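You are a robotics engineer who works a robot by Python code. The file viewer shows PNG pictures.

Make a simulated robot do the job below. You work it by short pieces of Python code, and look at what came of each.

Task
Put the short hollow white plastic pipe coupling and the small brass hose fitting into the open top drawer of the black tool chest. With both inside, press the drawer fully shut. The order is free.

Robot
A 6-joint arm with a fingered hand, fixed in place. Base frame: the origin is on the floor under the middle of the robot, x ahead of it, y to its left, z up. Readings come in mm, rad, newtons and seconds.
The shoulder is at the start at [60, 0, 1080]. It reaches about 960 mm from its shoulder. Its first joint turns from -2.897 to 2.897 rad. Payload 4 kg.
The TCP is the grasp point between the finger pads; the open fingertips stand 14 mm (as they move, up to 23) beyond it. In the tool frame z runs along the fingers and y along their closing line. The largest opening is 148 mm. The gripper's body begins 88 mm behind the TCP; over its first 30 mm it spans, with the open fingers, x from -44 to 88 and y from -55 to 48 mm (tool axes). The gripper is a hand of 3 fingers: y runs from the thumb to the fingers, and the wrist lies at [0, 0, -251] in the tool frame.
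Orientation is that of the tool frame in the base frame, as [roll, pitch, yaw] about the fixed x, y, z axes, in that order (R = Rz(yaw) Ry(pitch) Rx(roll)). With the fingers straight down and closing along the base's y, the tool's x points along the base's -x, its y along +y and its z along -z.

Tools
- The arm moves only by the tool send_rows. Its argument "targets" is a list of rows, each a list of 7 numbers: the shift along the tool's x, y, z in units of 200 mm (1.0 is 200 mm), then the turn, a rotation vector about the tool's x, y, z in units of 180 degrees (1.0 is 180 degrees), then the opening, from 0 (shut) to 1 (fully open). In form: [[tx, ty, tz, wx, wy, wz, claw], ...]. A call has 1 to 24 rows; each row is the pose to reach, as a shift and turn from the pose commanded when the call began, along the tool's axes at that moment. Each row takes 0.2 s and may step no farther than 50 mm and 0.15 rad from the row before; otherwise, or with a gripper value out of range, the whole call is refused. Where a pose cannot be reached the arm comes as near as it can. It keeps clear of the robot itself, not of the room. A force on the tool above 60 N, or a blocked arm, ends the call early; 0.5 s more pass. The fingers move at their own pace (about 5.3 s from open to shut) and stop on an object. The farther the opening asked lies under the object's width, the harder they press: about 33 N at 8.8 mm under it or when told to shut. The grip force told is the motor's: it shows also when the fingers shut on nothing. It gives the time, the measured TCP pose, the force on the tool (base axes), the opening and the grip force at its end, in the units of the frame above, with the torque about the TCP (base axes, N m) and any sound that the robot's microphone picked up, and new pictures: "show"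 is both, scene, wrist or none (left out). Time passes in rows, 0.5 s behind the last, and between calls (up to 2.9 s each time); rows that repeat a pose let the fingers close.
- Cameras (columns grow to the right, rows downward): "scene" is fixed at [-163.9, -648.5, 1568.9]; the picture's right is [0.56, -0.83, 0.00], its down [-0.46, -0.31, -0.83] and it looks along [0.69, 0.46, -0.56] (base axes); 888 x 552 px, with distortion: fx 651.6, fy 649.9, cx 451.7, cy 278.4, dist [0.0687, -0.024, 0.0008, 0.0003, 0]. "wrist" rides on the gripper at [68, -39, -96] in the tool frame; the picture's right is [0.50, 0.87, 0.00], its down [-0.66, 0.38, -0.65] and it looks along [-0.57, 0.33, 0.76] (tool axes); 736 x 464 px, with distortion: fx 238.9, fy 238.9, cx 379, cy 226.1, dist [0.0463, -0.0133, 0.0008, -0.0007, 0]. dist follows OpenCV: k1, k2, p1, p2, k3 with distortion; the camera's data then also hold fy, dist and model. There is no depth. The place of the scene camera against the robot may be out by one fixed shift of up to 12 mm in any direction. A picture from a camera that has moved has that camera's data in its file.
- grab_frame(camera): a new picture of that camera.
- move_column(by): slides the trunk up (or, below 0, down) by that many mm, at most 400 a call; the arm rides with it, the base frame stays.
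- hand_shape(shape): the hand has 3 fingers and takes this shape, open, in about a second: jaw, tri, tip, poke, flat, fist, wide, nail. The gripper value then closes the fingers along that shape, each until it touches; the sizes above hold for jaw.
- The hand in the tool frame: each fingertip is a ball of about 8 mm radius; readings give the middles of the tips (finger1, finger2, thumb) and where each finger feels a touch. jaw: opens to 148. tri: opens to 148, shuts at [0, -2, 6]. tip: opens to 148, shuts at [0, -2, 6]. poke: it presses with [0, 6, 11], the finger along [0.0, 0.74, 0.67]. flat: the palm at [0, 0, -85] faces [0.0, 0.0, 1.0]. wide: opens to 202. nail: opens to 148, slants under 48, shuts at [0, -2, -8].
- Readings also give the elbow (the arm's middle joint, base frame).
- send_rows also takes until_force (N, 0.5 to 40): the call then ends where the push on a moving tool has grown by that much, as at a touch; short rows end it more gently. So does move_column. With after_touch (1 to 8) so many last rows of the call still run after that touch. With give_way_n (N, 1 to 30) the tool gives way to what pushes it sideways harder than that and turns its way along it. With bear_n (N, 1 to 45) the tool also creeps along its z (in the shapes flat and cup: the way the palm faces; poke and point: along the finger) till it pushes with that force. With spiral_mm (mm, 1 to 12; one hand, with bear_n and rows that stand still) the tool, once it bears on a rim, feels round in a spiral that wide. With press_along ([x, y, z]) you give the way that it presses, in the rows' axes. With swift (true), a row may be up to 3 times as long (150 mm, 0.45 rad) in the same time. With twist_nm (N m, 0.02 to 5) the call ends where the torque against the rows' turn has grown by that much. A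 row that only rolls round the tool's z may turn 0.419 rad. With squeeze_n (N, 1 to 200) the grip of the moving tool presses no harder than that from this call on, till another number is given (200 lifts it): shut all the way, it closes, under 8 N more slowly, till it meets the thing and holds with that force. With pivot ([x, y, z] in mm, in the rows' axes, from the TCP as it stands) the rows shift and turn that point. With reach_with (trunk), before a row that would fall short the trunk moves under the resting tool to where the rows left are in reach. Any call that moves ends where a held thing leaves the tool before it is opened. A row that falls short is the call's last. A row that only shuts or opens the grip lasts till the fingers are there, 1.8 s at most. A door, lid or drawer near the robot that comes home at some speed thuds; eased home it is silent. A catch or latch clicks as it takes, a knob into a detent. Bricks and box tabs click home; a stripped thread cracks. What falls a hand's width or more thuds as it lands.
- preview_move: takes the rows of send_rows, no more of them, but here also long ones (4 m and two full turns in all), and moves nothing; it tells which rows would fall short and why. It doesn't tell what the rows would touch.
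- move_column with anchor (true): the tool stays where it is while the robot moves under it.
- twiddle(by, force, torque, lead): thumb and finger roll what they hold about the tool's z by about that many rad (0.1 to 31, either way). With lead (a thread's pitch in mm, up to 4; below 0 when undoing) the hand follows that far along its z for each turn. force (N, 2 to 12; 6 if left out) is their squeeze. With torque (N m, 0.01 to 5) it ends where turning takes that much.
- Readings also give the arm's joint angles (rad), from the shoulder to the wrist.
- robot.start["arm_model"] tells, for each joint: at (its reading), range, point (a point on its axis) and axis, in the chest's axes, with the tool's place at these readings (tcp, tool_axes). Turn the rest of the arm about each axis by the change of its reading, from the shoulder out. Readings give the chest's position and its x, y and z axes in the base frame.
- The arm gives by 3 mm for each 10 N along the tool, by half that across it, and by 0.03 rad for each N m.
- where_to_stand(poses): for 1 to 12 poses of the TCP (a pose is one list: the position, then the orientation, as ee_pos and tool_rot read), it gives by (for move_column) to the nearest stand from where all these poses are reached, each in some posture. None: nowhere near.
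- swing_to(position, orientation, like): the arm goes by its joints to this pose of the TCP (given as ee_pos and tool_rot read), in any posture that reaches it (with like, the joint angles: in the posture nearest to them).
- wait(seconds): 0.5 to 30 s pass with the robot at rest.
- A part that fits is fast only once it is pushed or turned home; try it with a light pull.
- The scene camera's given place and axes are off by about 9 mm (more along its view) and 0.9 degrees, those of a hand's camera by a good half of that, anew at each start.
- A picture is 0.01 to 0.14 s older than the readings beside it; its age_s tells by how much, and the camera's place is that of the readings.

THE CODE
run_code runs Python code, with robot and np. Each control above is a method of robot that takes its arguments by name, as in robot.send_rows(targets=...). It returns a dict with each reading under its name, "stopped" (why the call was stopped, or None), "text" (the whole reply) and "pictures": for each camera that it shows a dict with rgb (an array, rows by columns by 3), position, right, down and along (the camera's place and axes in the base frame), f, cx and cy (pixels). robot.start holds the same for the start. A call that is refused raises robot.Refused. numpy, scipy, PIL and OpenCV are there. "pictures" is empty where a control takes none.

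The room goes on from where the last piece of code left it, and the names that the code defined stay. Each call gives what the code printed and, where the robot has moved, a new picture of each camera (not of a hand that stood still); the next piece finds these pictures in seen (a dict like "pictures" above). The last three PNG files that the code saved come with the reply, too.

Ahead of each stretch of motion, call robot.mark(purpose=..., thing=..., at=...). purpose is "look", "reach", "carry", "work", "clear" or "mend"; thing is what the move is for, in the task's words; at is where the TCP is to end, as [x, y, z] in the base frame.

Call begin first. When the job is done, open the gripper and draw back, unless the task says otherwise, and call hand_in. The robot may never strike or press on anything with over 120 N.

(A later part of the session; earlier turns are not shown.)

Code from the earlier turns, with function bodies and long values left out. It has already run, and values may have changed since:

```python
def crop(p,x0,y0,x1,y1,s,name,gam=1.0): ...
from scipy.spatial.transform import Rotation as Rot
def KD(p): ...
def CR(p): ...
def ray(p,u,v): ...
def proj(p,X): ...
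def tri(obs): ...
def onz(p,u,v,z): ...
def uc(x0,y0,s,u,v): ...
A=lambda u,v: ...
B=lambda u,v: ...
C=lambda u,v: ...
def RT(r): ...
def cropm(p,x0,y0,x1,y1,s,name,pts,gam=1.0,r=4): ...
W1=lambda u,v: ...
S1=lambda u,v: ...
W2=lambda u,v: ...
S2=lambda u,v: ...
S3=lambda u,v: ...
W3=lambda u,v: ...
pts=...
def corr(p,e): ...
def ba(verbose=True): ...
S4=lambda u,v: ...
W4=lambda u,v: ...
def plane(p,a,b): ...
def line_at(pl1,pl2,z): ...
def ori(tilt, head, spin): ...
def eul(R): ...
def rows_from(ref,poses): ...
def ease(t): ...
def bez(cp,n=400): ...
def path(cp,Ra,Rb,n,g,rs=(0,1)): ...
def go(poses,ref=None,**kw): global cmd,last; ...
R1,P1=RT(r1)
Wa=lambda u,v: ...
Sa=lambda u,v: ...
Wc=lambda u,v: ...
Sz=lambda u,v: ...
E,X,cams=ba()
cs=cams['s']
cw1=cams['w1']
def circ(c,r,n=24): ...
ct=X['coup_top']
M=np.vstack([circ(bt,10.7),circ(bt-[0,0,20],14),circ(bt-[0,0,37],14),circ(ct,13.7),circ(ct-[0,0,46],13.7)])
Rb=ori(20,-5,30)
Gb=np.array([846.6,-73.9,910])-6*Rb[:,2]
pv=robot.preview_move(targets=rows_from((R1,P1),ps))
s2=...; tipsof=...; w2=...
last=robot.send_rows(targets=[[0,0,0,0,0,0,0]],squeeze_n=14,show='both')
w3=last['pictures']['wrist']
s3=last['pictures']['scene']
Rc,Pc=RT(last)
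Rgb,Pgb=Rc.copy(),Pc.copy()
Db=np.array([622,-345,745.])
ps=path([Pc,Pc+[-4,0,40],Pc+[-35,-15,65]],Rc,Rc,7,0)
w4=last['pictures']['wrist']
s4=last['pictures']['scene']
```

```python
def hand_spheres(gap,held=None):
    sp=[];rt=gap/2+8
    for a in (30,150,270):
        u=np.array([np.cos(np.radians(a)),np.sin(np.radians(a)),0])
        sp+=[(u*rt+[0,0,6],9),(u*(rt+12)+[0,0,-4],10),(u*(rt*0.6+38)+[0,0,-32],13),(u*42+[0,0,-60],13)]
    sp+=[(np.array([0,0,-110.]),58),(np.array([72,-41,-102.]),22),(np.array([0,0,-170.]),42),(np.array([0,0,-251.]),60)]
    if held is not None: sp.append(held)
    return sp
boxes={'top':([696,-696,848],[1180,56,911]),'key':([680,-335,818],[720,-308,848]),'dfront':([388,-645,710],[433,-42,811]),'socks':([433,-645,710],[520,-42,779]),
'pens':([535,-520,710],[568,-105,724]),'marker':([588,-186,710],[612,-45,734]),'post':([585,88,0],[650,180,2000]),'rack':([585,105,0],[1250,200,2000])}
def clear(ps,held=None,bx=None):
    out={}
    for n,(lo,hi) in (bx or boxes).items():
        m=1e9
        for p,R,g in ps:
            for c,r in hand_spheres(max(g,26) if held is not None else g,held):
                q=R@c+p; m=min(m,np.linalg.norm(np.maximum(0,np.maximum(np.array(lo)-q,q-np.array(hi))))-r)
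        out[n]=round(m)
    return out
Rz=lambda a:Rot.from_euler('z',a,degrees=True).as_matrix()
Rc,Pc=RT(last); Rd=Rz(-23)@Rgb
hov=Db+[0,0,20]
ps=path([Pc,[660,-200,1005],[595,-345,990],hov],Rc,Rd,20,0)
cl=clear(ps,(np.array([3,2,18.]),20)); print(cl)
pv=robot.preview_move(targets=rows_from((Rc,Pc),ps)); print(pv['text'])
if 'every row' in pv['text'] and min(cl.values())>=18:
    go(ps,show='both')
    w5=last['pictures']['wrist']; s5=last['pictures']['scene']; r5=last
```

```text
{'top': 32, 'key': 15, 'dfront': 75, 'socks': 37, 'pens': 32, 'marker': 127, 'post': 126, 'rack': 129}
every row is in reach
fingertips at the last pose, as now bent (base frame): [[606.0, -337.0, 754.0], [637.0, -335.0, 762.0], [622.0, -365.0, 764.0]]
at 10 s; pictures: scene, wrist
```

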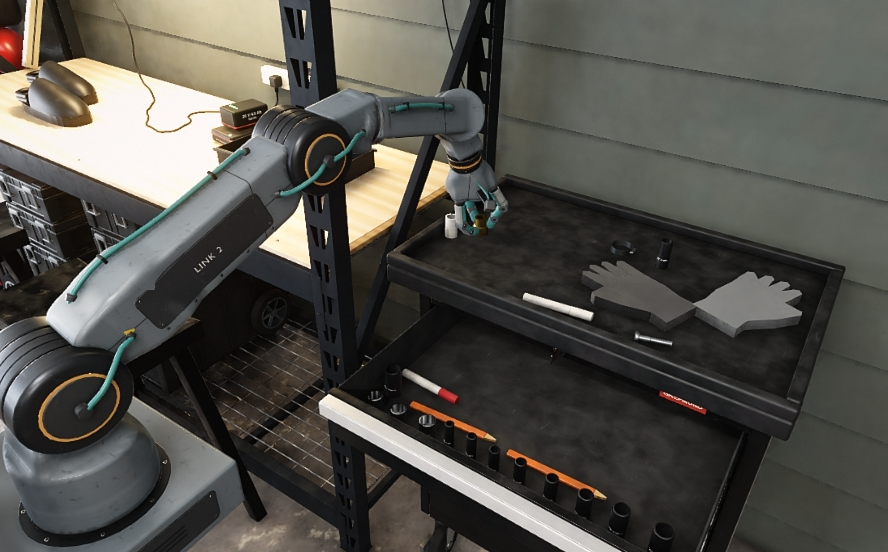

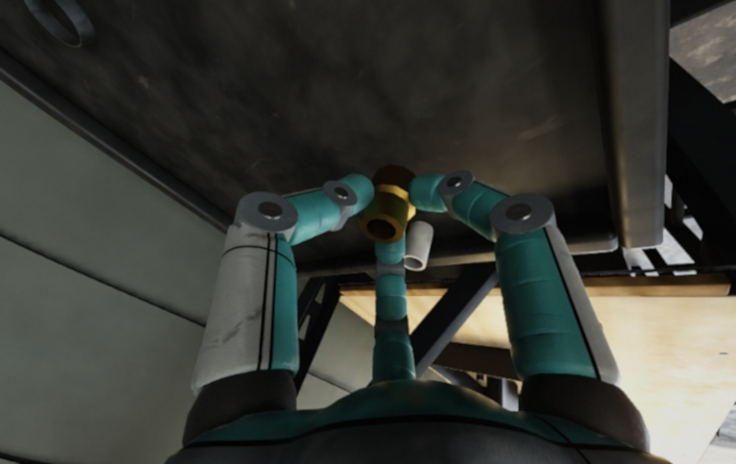

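```python
Db=np.array([620,-385,745.]); hov=Db+[0,0,20]; Rd=Rz(-25)@Rgb
robot.mark(purpose='carry',thing='small brass hose fitting',at=list(Db))
ps=path([Pc,[660,-220,1005],[595,-385,990],hov],Rc,Rd,20,0)
cl=clear(ps,(np.array([3,2,18.]),20)); print(cl)
pv=robot.preview_move(targets=rows_from((Rc,Pc),ps)); print(pv['text'])
if 'every row' in pv['text'] and min(cl.values())>=18:
    go(ps,show='both')
    w5=last['pictures']['wrist']; s5=last['pictures']['scene']; r5=last
    cropm(s5,460,320,680,500,5,'b.png',proj(cs,tipsof(last)),0.7)
```

```text
{'top': 32, 'key': 21, 'dfront': 72, 'socks': 36, 'pens': 31, 'marker': 163, 'post': 127, 'rack': 129}
every row is in reach
fingertips at the last pose, as now bent (base frame): [[605.0, -377.0, 754.0], [635.0, -376.0, 762.0], [619.0, -405.0, 764.0]]
clock: 14.6
ee_pos: [617.3, -384.8, 766.3]
tool_rot: [-2.962, 0.294, -3.111]
force: [0.0, -0.3, -1.3]
torque: [0.0, -0.02, 0.01]
finger_gap: 25.0
grip_force: 9.6
shape: jaw
fingertips: [[16.3, 9.2, 5.0], [-17.4, 9.2, 6.2], [-0.1, -20.5, 5.1]]
touch: [[10.7, 5.8, 6.6], [-13.1, 4.5, 6.2], [-1.1, -14.5, 5.4]]
joint angles: [0.613, 1.105, 0.0, 1.358, -0.012, 0.389, -2.363]
elbow: [358.8, -212.7, 1221.2]
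joints allow a turn about the tool's z of: [5.411, -0.524]
trunk travel left (down, up): [-511.0, 79.0]
chest position: [0.6, -0.4, 1078.9]
chest axes: [[1.0, 0.0, -0.0007], [0.0, 1.0, 0.0004], [0.0007, -0.0004, 1.0]]
at 15 s; pictures: scene, wrist, b.png
```

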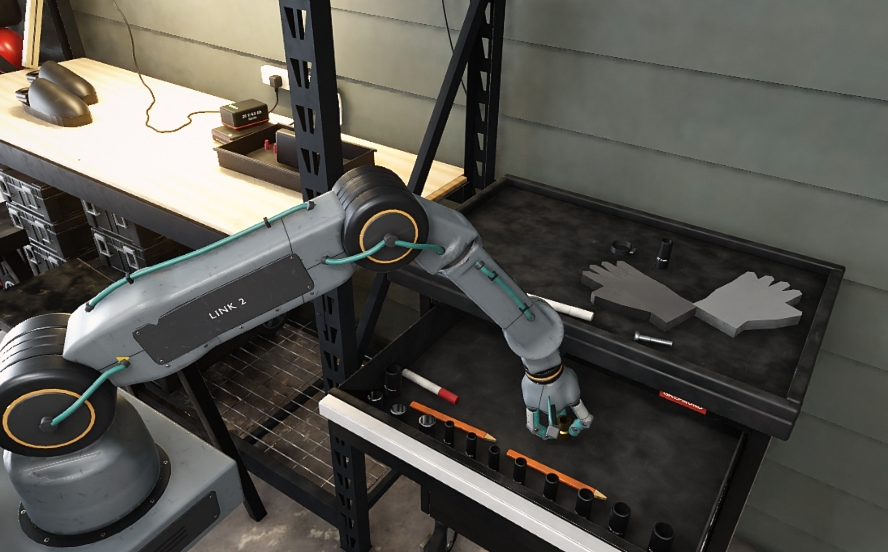

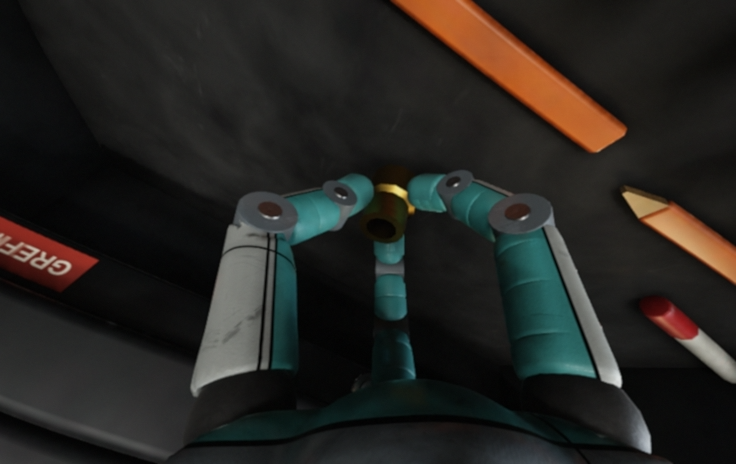

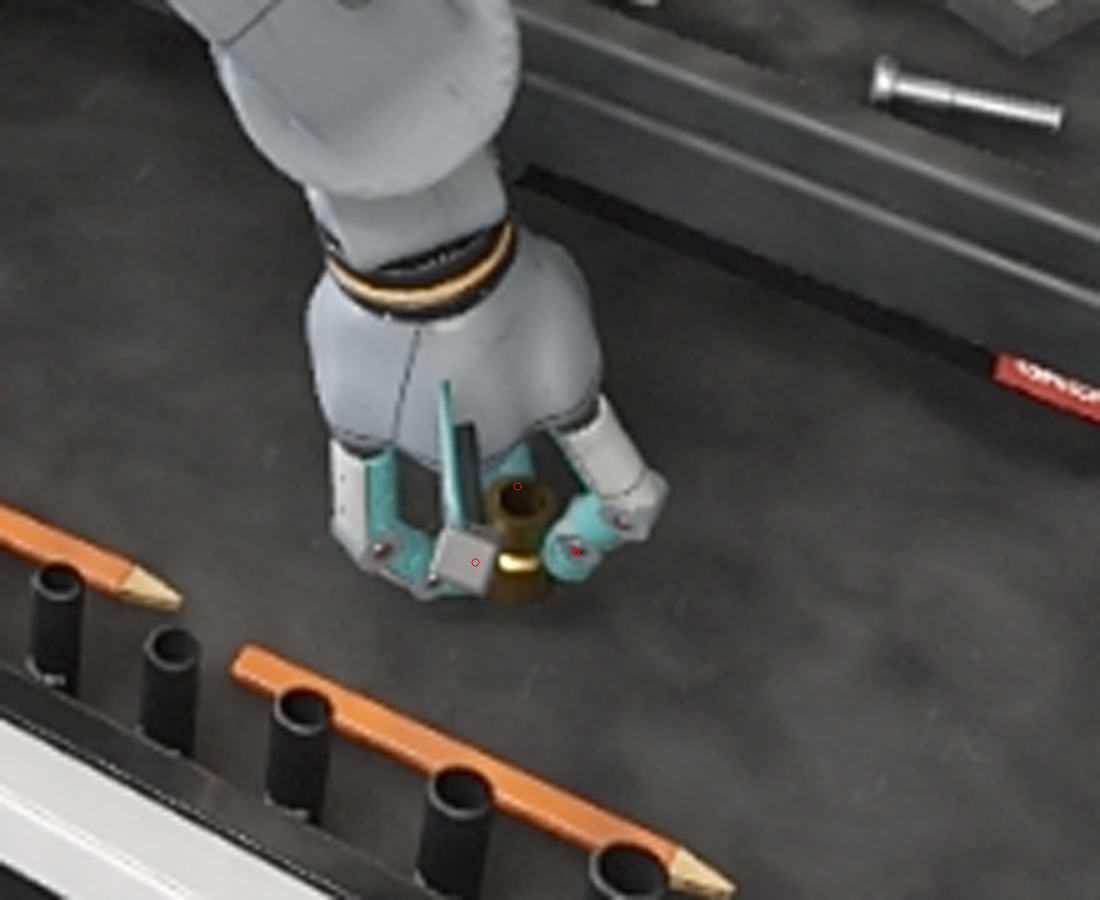

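```python
c5=corr(w5,E['w'])
print(tri([(cs,*pts['pen_tip']['s']),(c5,623,190)]),tri([(cs,*pts['pen2_end']['s']),(c5,610,141)]))
Rc,Pc=RT(last)
zs=[4,8,12]+list(np.arange(14,31,1.5))
ps=[(Pc-[0,0,z],Rc,0) for z in zs]
go(ps,until_force=2.0,show='both')
w6=last['pictures']['wrist']; s6=last['pictures']['scene']
crop(w6,280,130,510,330,4,'a.png',0.6); crop(s6,510,380,620,470,8,'b.png',0.6)
```

```text
(array([ 560. , -290.2,  719.3]), [1.1, 1.1]) (array([ 549. , -320. ,  719.4]), [1.5, 1.5])
clock: 17.2
ee_pos: [616.4, -384.5, 745.1]
tool_rot: [-2.962, 0.294, -3.111]
force: [0.2, -0.4, 0.5]
torque: [0.01, 0.0, -0.01]
finger_gap: 25.0
grip_force: 10.6
shape: jaw
fingertips: [[16.5, 8.3, 5.1], [-16.6, 9.2, 4.4], [-0.1, -20.5, 5.1]]
touch: [[11.0, 6.2, 7.4], [-13.1, 5.4, 6.1], [-1.2, -15.7, 5.4]]
joint angles: [0.614, 1.143, 0.0, 1.344, 0.002, 0.361, -2.365]
elbow: [367.0, -215.1, 1209.4]
joints allow a turn about the tool's z of: [5.411, -0.524]
trunk travel left (down, up): [-511.0, 79.0]
chest position: [0.5, -0.4, 1078.8]
chest axes: [[1.0, 0.0, -0.0007], [0.0, 1.0, 0.0004], [0.0007, -0.0004, 1.0]]
stopped in row 11: the force on the tool changed by as much as was asked; the commanded pose now lies on the row's line, as far along as the tool got
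at 17 s; pictures: scene, wrist, a.png, b.png
```

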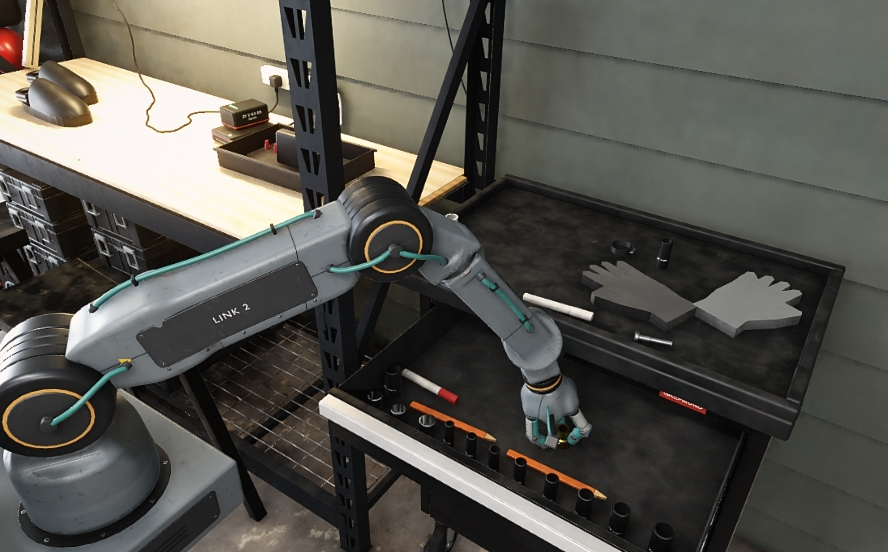

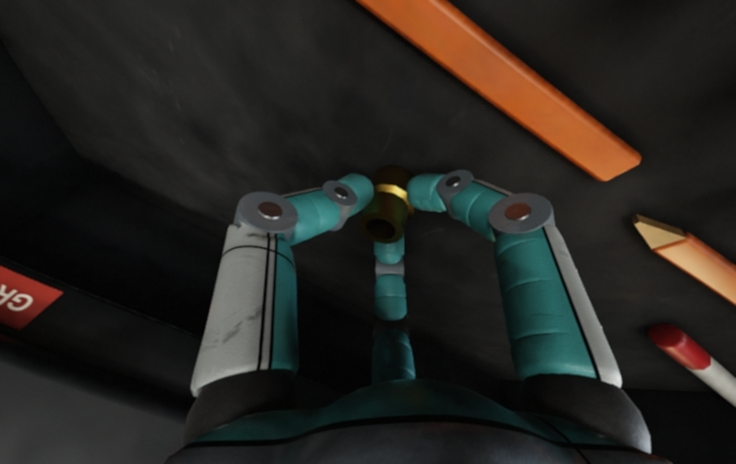

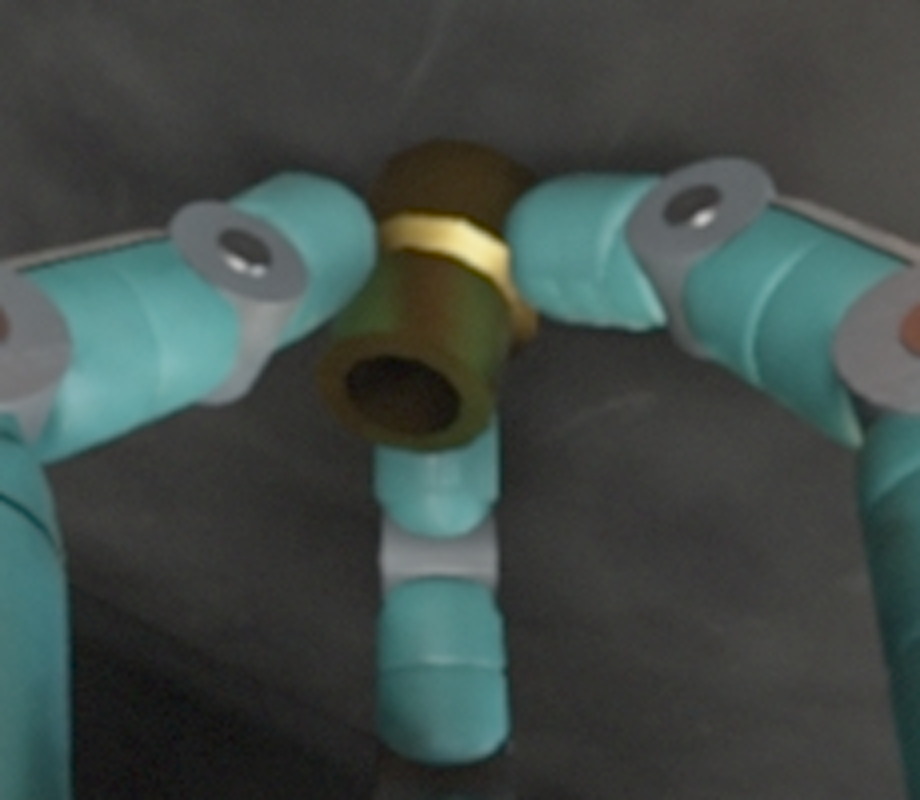

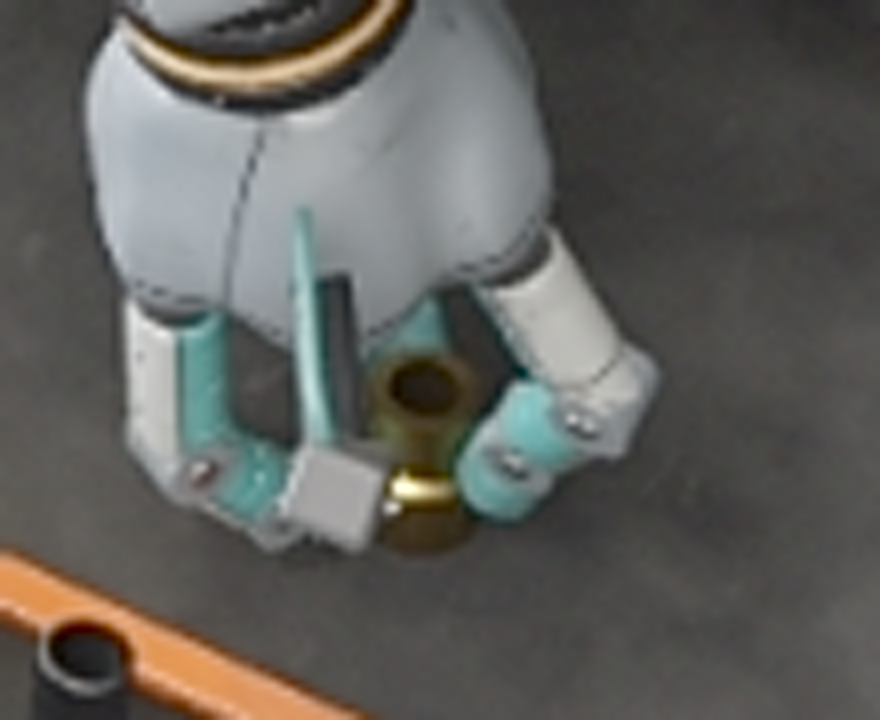

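```python
cw=cams['w0']
for z in (800,1000,1200): print('post edge',line_at(plane(cs,S4(100,100),S4(185,1050)),plane(cw,W4(385,300),W4(403,600)),z))
br=np.array([line_at(plane(cs,S4(600,20),S4(345,740)),plane(cw,W4(300,470),W4(140,960)),z) for z in range(800,1250,25)])
print(br[::4])
rim=np.array([[x,y,z] for x in range(720,1160,20) for y,z in [(37,910),(54,910),(37,887)]])
c4=corr(w4,E['w']); c2=corr(w2,E['w'])
cropm(cw1,260,180,680,400,3,'a.png',proj(cw1,np.vstack([br[:12],rim])),0.5,2)
cropm(c2,260,230,560,400,4,'b.png',proj(c2,np.vstack([br[:10],rim])),0.5,2)
crop(s2,270,60,520,300,4,'c.png',0.6)
```

```text
post edge [586.9  88.3 800. ]
post edge [ 595.8   96.2 1000. ]
post edge [ 604.7  104.1 1200. ]
[[ 755.1  112.   800. ]
 [ 832.7  115.2  900. ]
 [ 910.2  118.4 1000. ]
 [ 987.7  121.5 1100. ]
 [1065.2  124.7 1200. ]]
at 17 s; pictures: a.png, b.png, c.png
```

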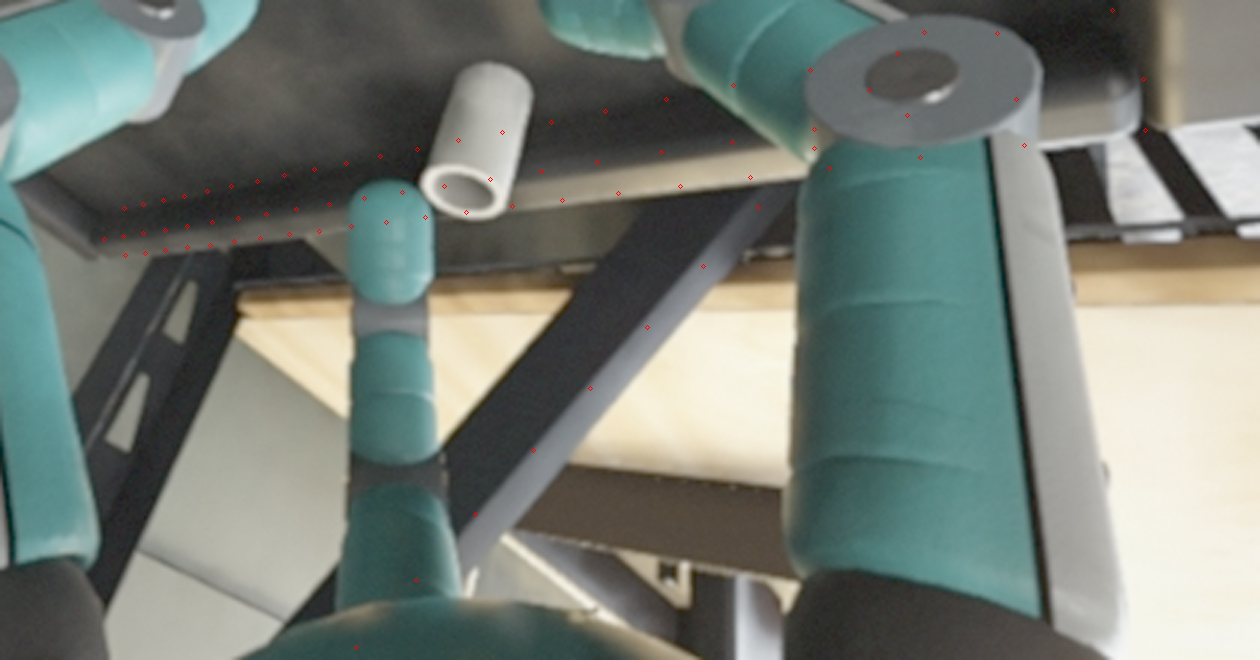

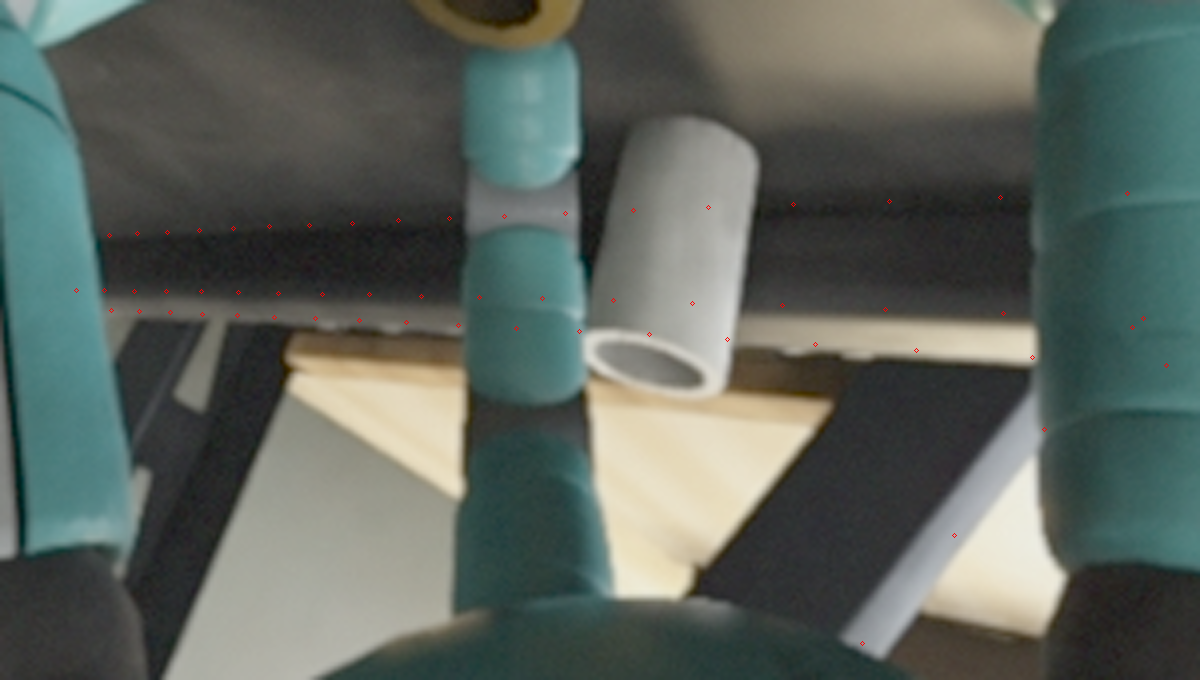

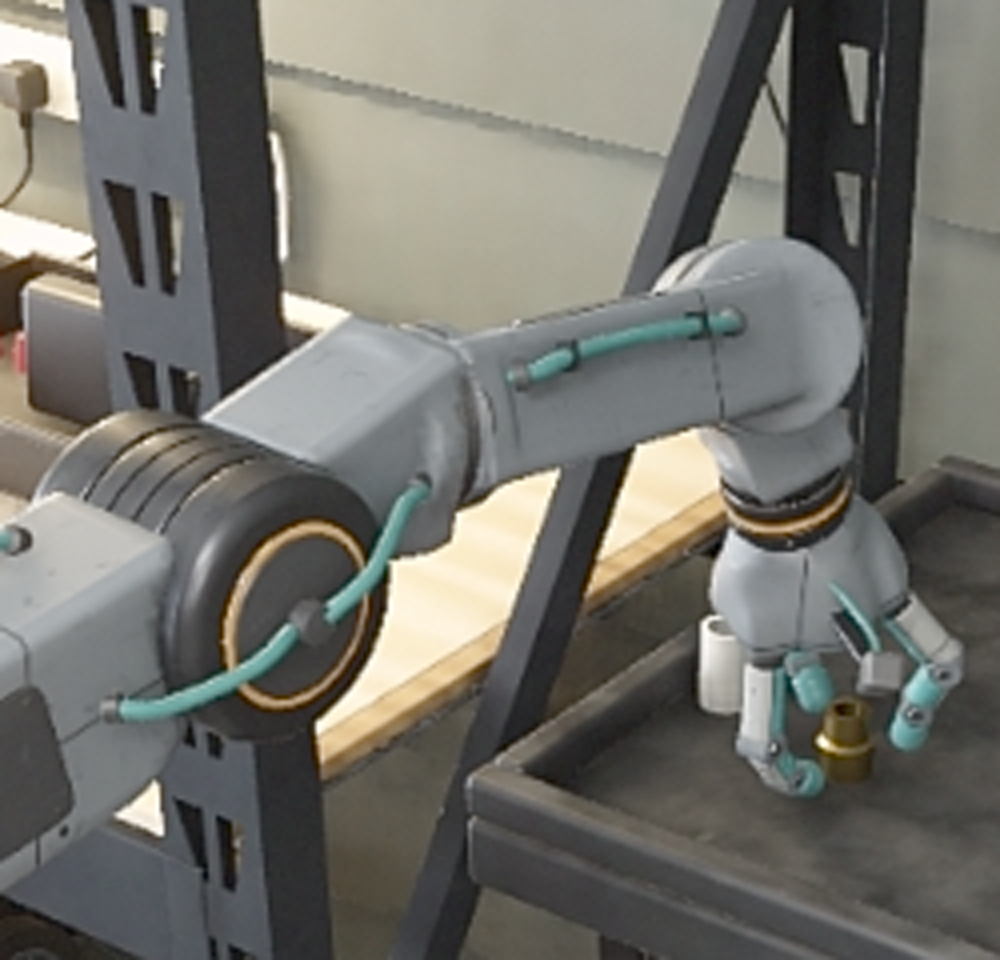

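```python
Rc,Pc=RT(last)
Rk=ori(26.5,4,15); Gk=np.array([871.6,14.6,916])-6*Rk[:,2]
prek=Gk+np.array([-17,-2,62])
ps=path([Pc,Pc+[-32,12,200],[600,-300,1050],prek+[-70,-45,55],prek],Rc,Rk,23,48,rs=(0.15,0.95))
cl=clear(ps); print(cl, np.array([p for p,_,_ in ps[:6]])-Pc)
pv=robot.preview_move(targets=rows_from((Rc,Pc),ps+[(Gk,Rk,48)])); print(pv['text'])
print(max(np.linalg.norm(np.diff([p for p,_,_ in ps],axis=0),axis=1)))
if 'every row' in pv['text'] and min(cl.values())>=14:
    robot.mark(purpose='clear',thing='small brass hose fitting',at=list(Pc))
    last=robot.send_rows(targets=[[0,0,0,0,0,0,48/148]]); print(last['text'])
    if last['finger_gap']>42:
        robot.mark(purpose='reach',thing='short hollow white plastic pipe coupling',at=list(Gk))
        go(ps,ref=(Rc,Pc),show='both')
        w7=last['pictures']['wrist']; s7=last['pictures']['scene']; r7=last
        Mk=np.vstack([circ(ct,14),circ(ct-[0,0,47],14),ct])
        cropm(w7,290,100,500,290,5,'a.png',proj(corr(w7,E['w']),np.vstack([tipsof(last),Mk])),0.7,2)
        cropm(s7,400,150,510,260,9,'b.png',proj(cs,tipsof(last)),0.7)
```

```text
{'top': 37, 'key': 19, 'dfront': 64, 'socks': 24, 'pens': 7, 'marker': 157, 'post': 61, 'rack': 38} [[ -0.6   0.2   3.5]
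 [ -2.1   0.9  13.6]
 [ -4.4   2.4  29.7]
 [ -7.2   5.   51.1]
 [ -9.8   9.5  77.1]
 [-11.4  16.9 106.9]]
every row is in reach
fingertips at the last pose, as now bent (base frame): [[857.0, 17.0, 910.0], [884.0, 28.0, 924.0], [879.0, -4.0, 920.0]]
42.12862836439269
at 17 s; pictures: scene, wrist
```

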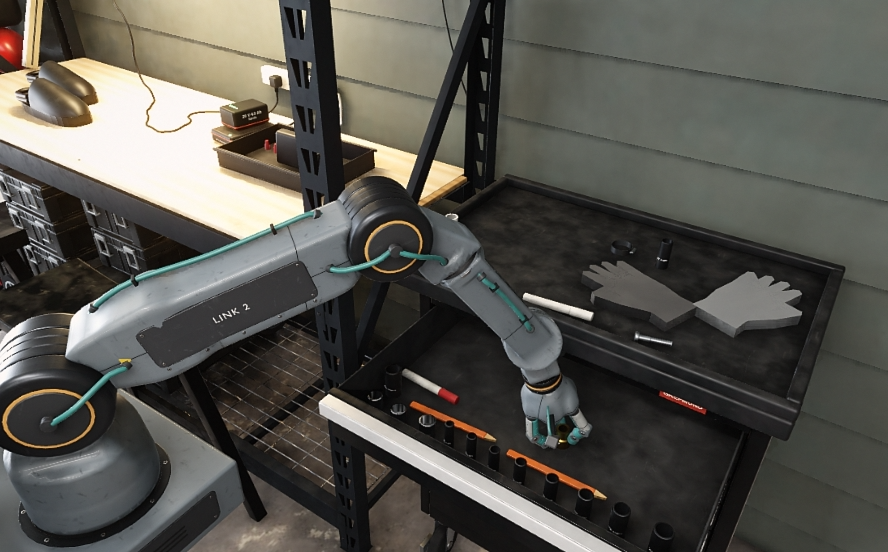

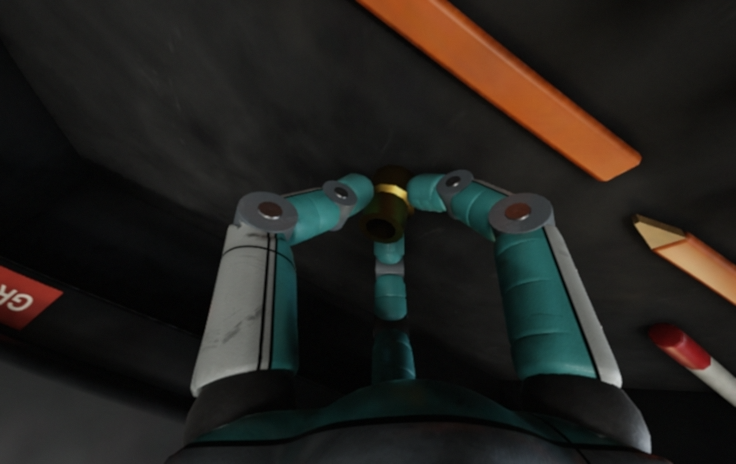

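```python
robot.mark(purpose='clear',thing='small brass hose fitting',at=list(Pc))
last=robot.send_rows(targets=[[0,0,0,0,0,0,48/148]]); print(last['text'])
if last['finger_gap']>42:
    robot.mark(purpose='reach',thing='short hollow white plastic pipe coupling',at=list(Gk))
    go(ps,ref=(Rc,Pc),show='both')
    w7=last['pictures']['wrist']; s7=last['pictures']['scene']; r7=last
    Mk=np.vstack([circ(ct,14),circ(ct-[0,0,47],14),ct])
    cropm(w7,290,100,500,290,5,'a.png',proj(corr(w7,E['w']),np.vstack([tipsof(last),Mk])),0.7,2)
    cropm(s7,400,150,510,260,9,'b.png',proj(cs,tipsof(last)),0.7)
```

```text
clock: 18.8
ee_pos: [616.9, -384.8, 745.0]
tool_rot: [-2.962, 0.294, -3.111]
force: [-0.6, 0.3, 0.5]
mean force: [0.25, 0.03, 0.08]
torque: [0.03, 0.0, -0.03]
finger_gap: 48.6
grip_force: 0.1
shape: jaw
fingertips: [[27.9, 16.1, 6.0], [-27.8, 16.0, 6.5], [0.6, -32.1, 6.3]]
joint angles: [0.614, 1.145, 0.0, 1.34, 0.002, 0.363, -2.367]
elbow: [364.2, -215.2, 1205.2]
joints allow a turn about the tool's z of: [5.411, -0.524]
trunk travel left (down, up): [-511.0, 79.0]
chest position: [0.6, -0.4, 1078.9]
chest axes: [[1.0, 0.0, -0.0007], [0.0, 1.0, 0.0004], [0.0007, -0.0004, 1.0]]
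clock: 24.5
ee_pos: [854.3, 14.5, 983.3]
tool_rot: [-3.013, 0.447, -2.782]
force: [0.5, 0.1, -0.3]
torque: [0.01, 0.01, 0.02]
finger_gap: 48.6
grip_force: 0.1
shape: jaw
fingertips: [[27.9, 16.1, 6.0], [-27.8, 16.0, 6.5], [0.6, -32.1, 6.3]]
joint angles: [-0.007, 1.096, 0.0, 0.646, -0.262, 1.093, -2.201]
elbow: [426.0, 3.9, 1222.4]
joints allow a turn about the tool's z of: [5.061, -0.698]
trunk travel left (down, up): [-511.0, 79.0]
chest position: [1.4, 0.8, 1079.3]
chest axes: [[1.0, 0.0, -0.0011], [0.0, 1.0, -0.0004], [0.0011, 0.0004, 1.0]]
at 24 s; pictures: scene, wrist, a.png, b.png
```

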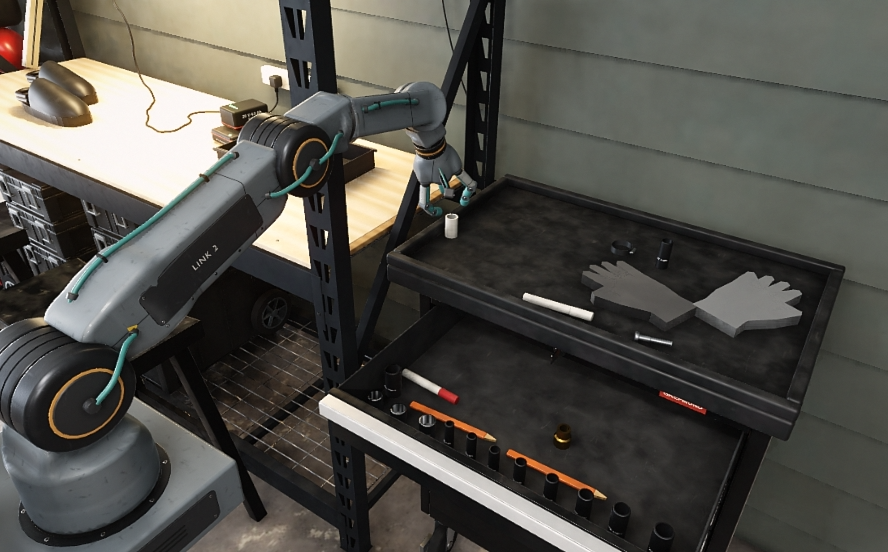

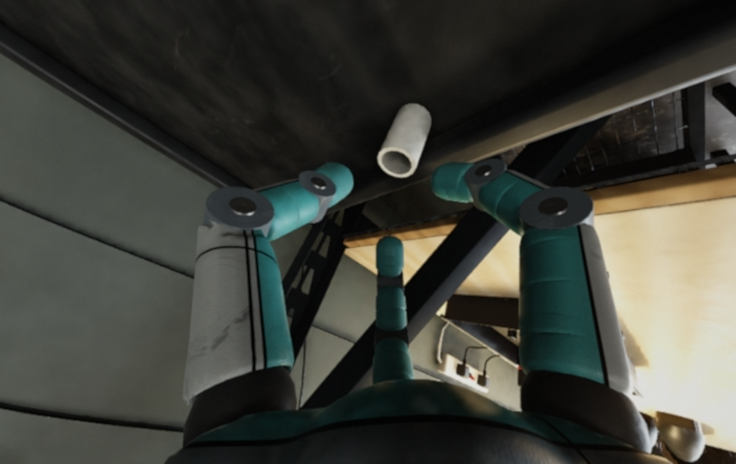

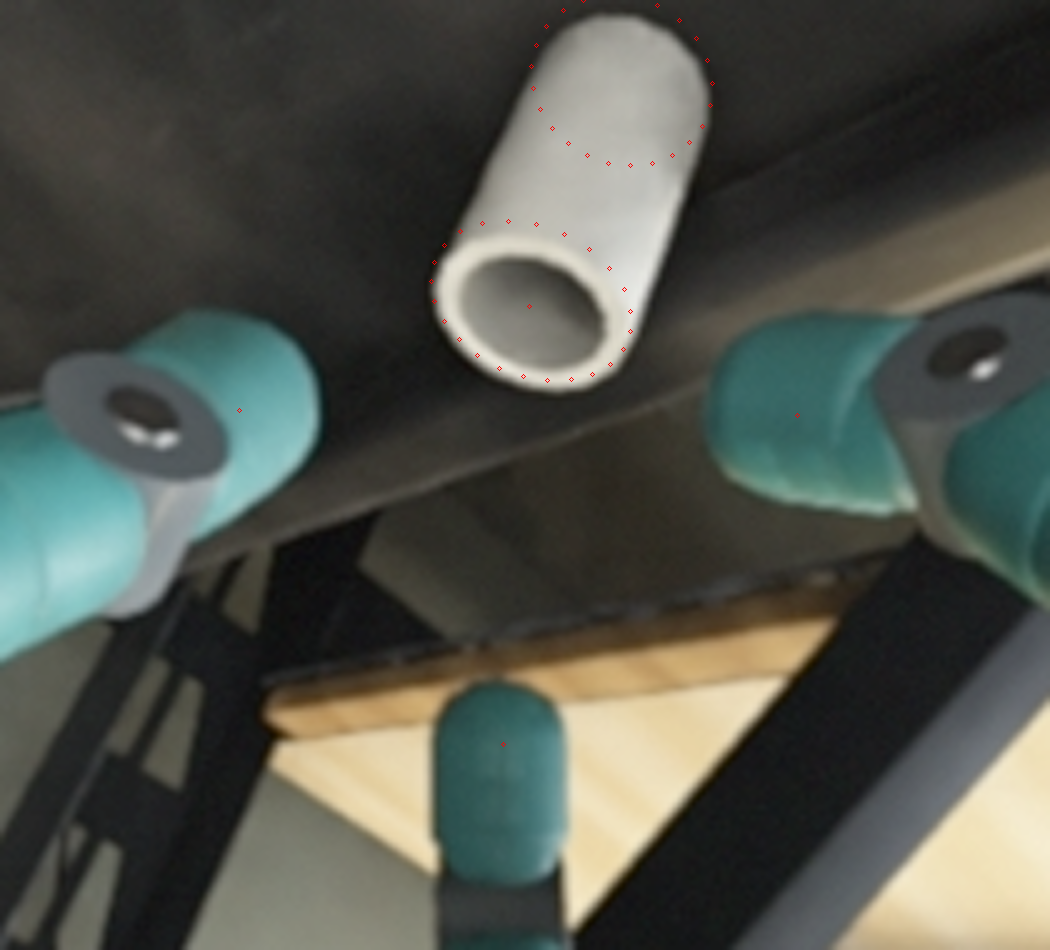

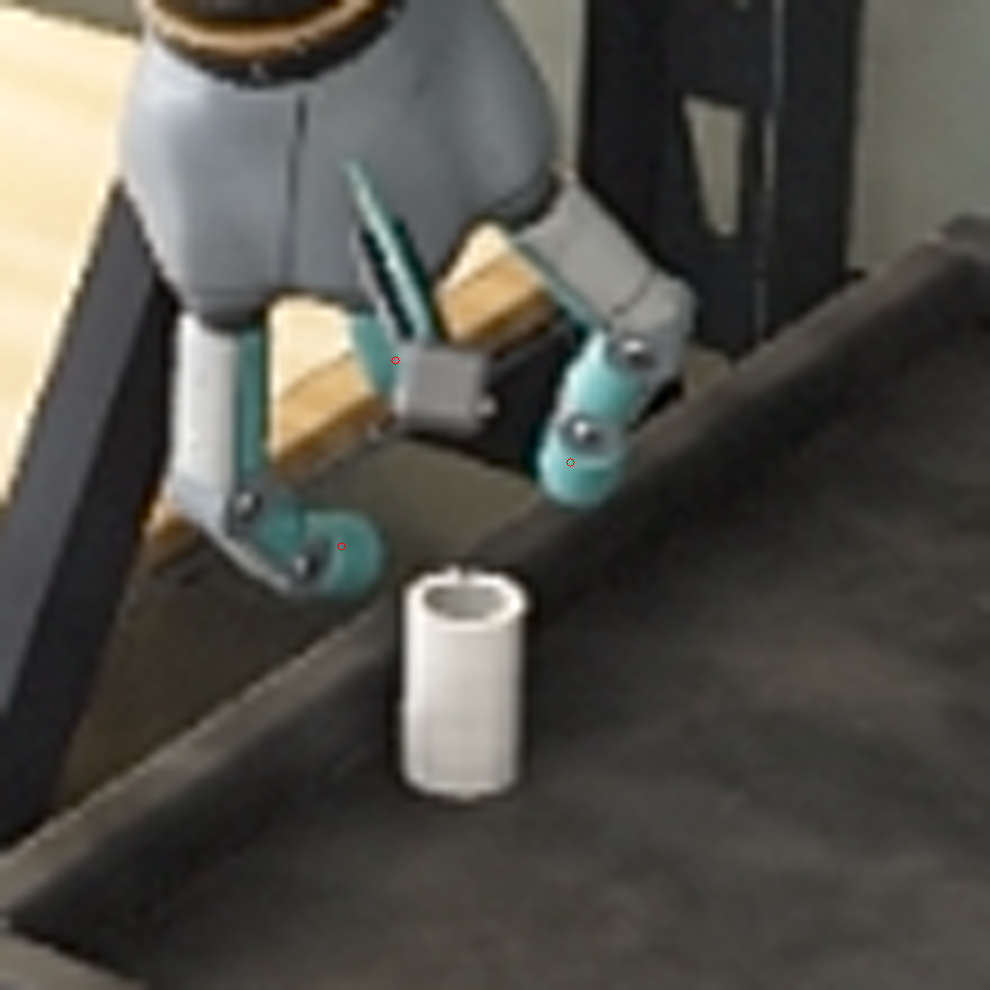

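```python
Rc,Pc=RT(last); c7=corr(w7,E['w'])
print(onz(c7,*Wa(533,314),934), Rc.T@(w7['position']-Pc))
Pc=Pc+[-0.2,-1.5,0]
ps=path([Pc,Gk],Rc,Rk,7,48.6)
pv=robot.preview_move(targets=rows_from((Rc,Pc),ps)); print(pv['text'],Gk)
if 'every row' in pv['text']:
    ps=[(p,R,48) for p,R,_ in ps]
    go(ps,ref=(Rc,Pc),show='both'); print(tipsof(last))
    w8=last['pictures']['wrist']; s8=last['pictures']['scene']
    cropm(w8,280,130,510,330,4,'a.png',proj(corr(w8,E['w']),np.vstack([tipsof(last),Mk])),0.7,2)
    cropm(s8,400,170,510,260,9,'b.png',proj(cs,tipsof(last)),0.7)
```

```text
[872.4  16.1 934. ] [ 67.8 -39.1 -97. ]
every row is in reach
fingertips at the last pose, as now bent (base frame): [[843.0, 20.0, 903.0], [890.0, 38.0, 927.0], [881.0, -16.0, 921.0]] [868.9  14.4 921.4]
clock: 26.3
ee_pos: [867.9, 13.1, 922.7]
tool_rot: [-3.013, 0.447, -2.782]
force: [-0.8, 0.0, -0.3]
torque: [-0.01, 0.01, -0.03]
finger_gap: 48.6
grip_force: 0.0
shape: jaw
fingertips: [[27.9, 16.1, 6.0], [-27.8, 16.0, 6.5], [0.6, -32.1, 6.3]]
joint angles: [-0.009, 1.225, 0.0, 0.559, -0.246, 1.042, -2.185]
elbow: [442.9, 2.5, 1174.6]
joints allow a turn about the tool's z of: [5.061, -0.698]
trunk travel left (down, up): [-511.0, 79.0]
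chest position: [1.5, 0.8, 1079.3]
chest axes: [[1.0, 0.0, -0.0011], [0.0, 1.0, -0.0004], [0.0011, 0.0004, 1.0]]
[[842.2  19.7 903.4]
 [889.5  37.3 927.1]
 [879.7 -17.3 920.5]]
at 26 s; pictures: scene, wrist, a.png, b.png
```

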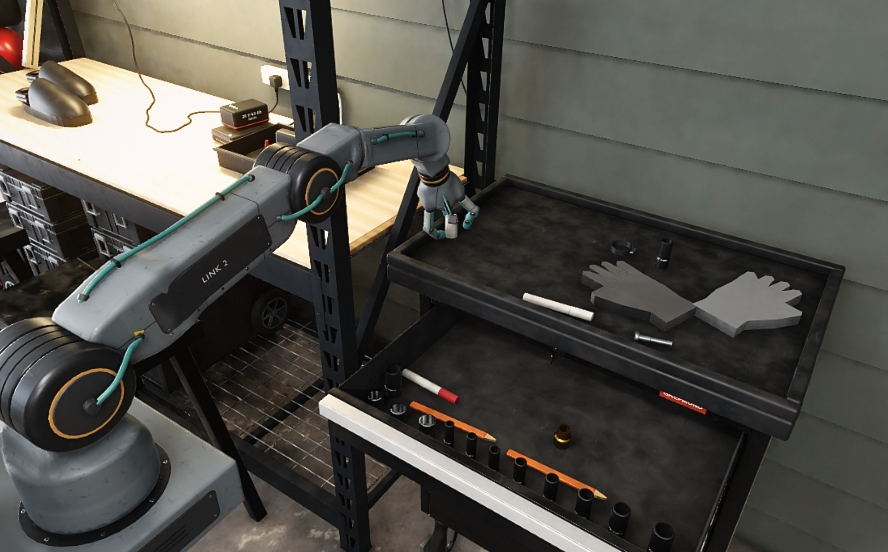

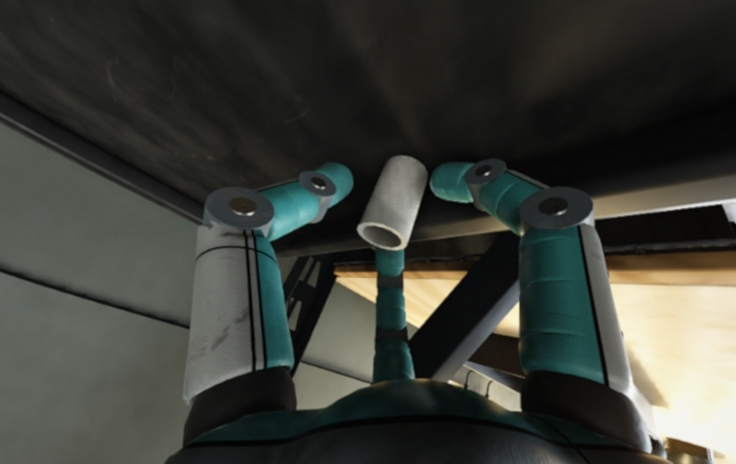

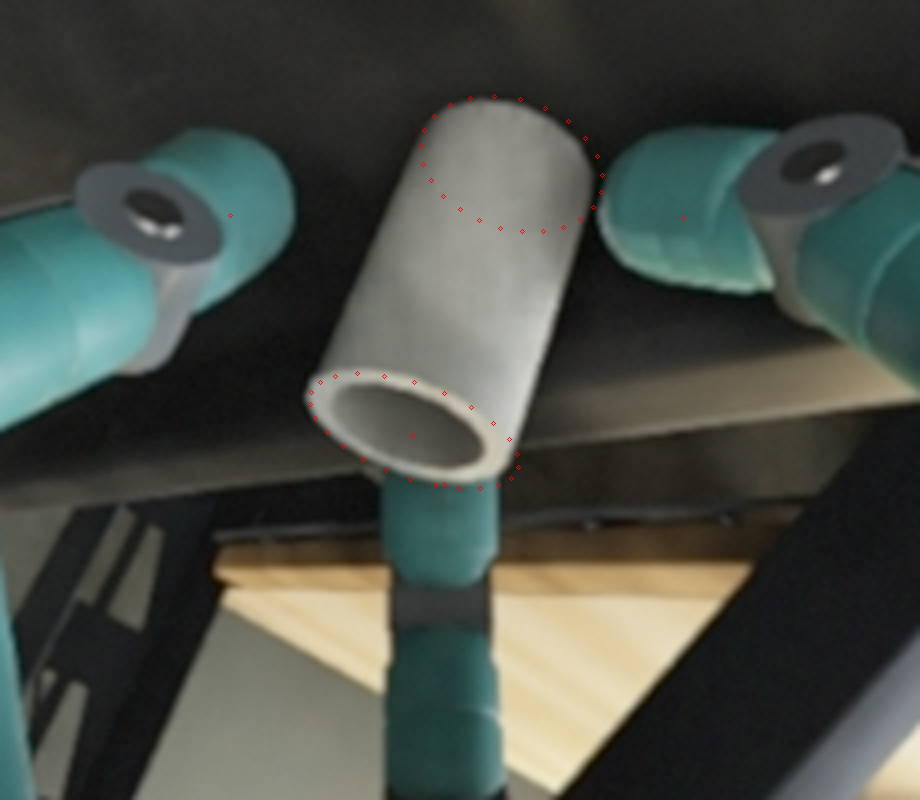

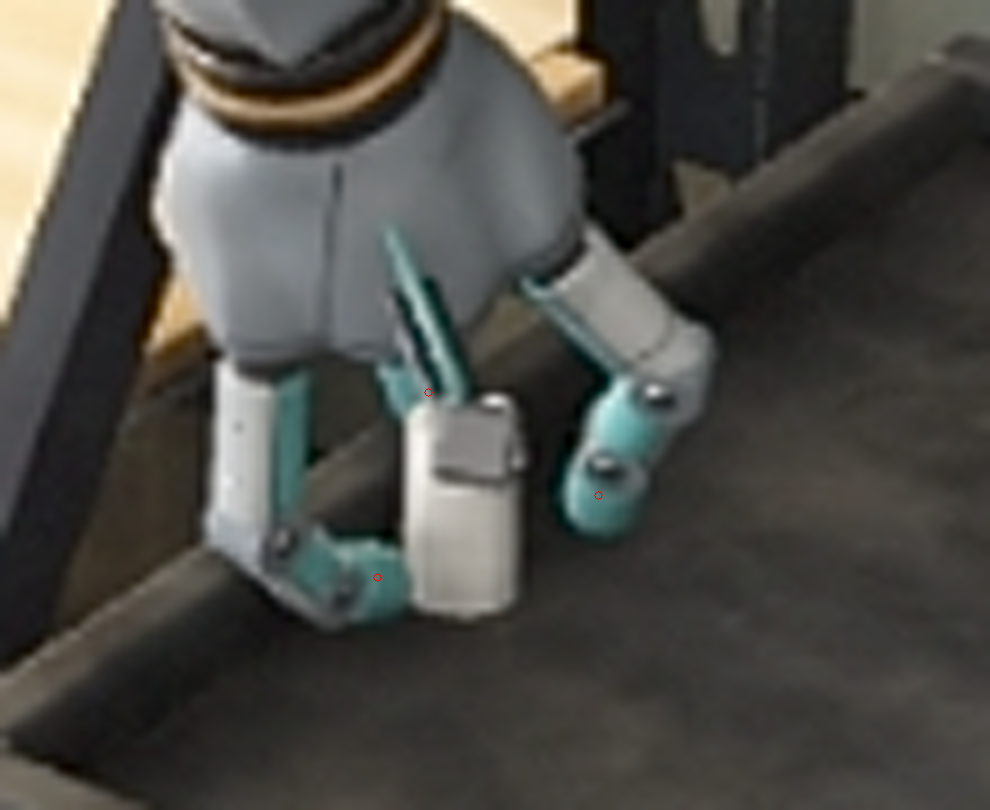

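```python
last=robot.send_rows(targets=[[0,0,0,0,0,0,0]],squeeze_n=11,show='both'); print(last['text']); print(tipsof(last))
w9=last['pictures']['wrist']; s9=last['pictures']['scene']
crop(w9,280,130,510,330,4,'a.png',0.7); crop(s9,400,170,510,260,8,'b.png',0.7)
```

```text
clock: 28.2
ee_pos: [867.5, 13.4, 923.4]
tool_rot: [-3.013, 0.447, -2.782]
force: [0.6, -0.4, 2.0]
mean force: [0.0, 0.22, 1.56]
torque: [0.01, 0.0, 0.02]
finger_gap: 23.3
grip_force: 7.6
shape: jaw
fingertips: [[16.8, 10.5, 5.4], [-17.9, 9.9, 5.9], [-0.6, -17.6, 5.6]]
touch: [[12.7, 7.2, 8.1], [-13.6, 6.6, 4.6], [-1.2, -13.2, 5.5]]
joint angles: [-0.009, 1.227, 0.0, 0.555, -0.246, 1.045, -2.185]
elbow: [442.9, 2.5, 1174.6]
joints allow a turn about the tool's z of: [5.061, -0.698]
trunk travel left (down, up): [-511.0, 79.0]
chest position: [1.4, 0.9, 1079.3]
chest axes: [[1.0, 0.0, -0.001], [0.0, 1.0, -0.0004], [0.001, 0.0004, 1.0]]
[[852.6  18.2 910.1]
 [882.3  28.6 924.7]
 [875.7  -2.9 920.7]]
at 28 s; pictures: scene, wrist, a.png, b.png
```

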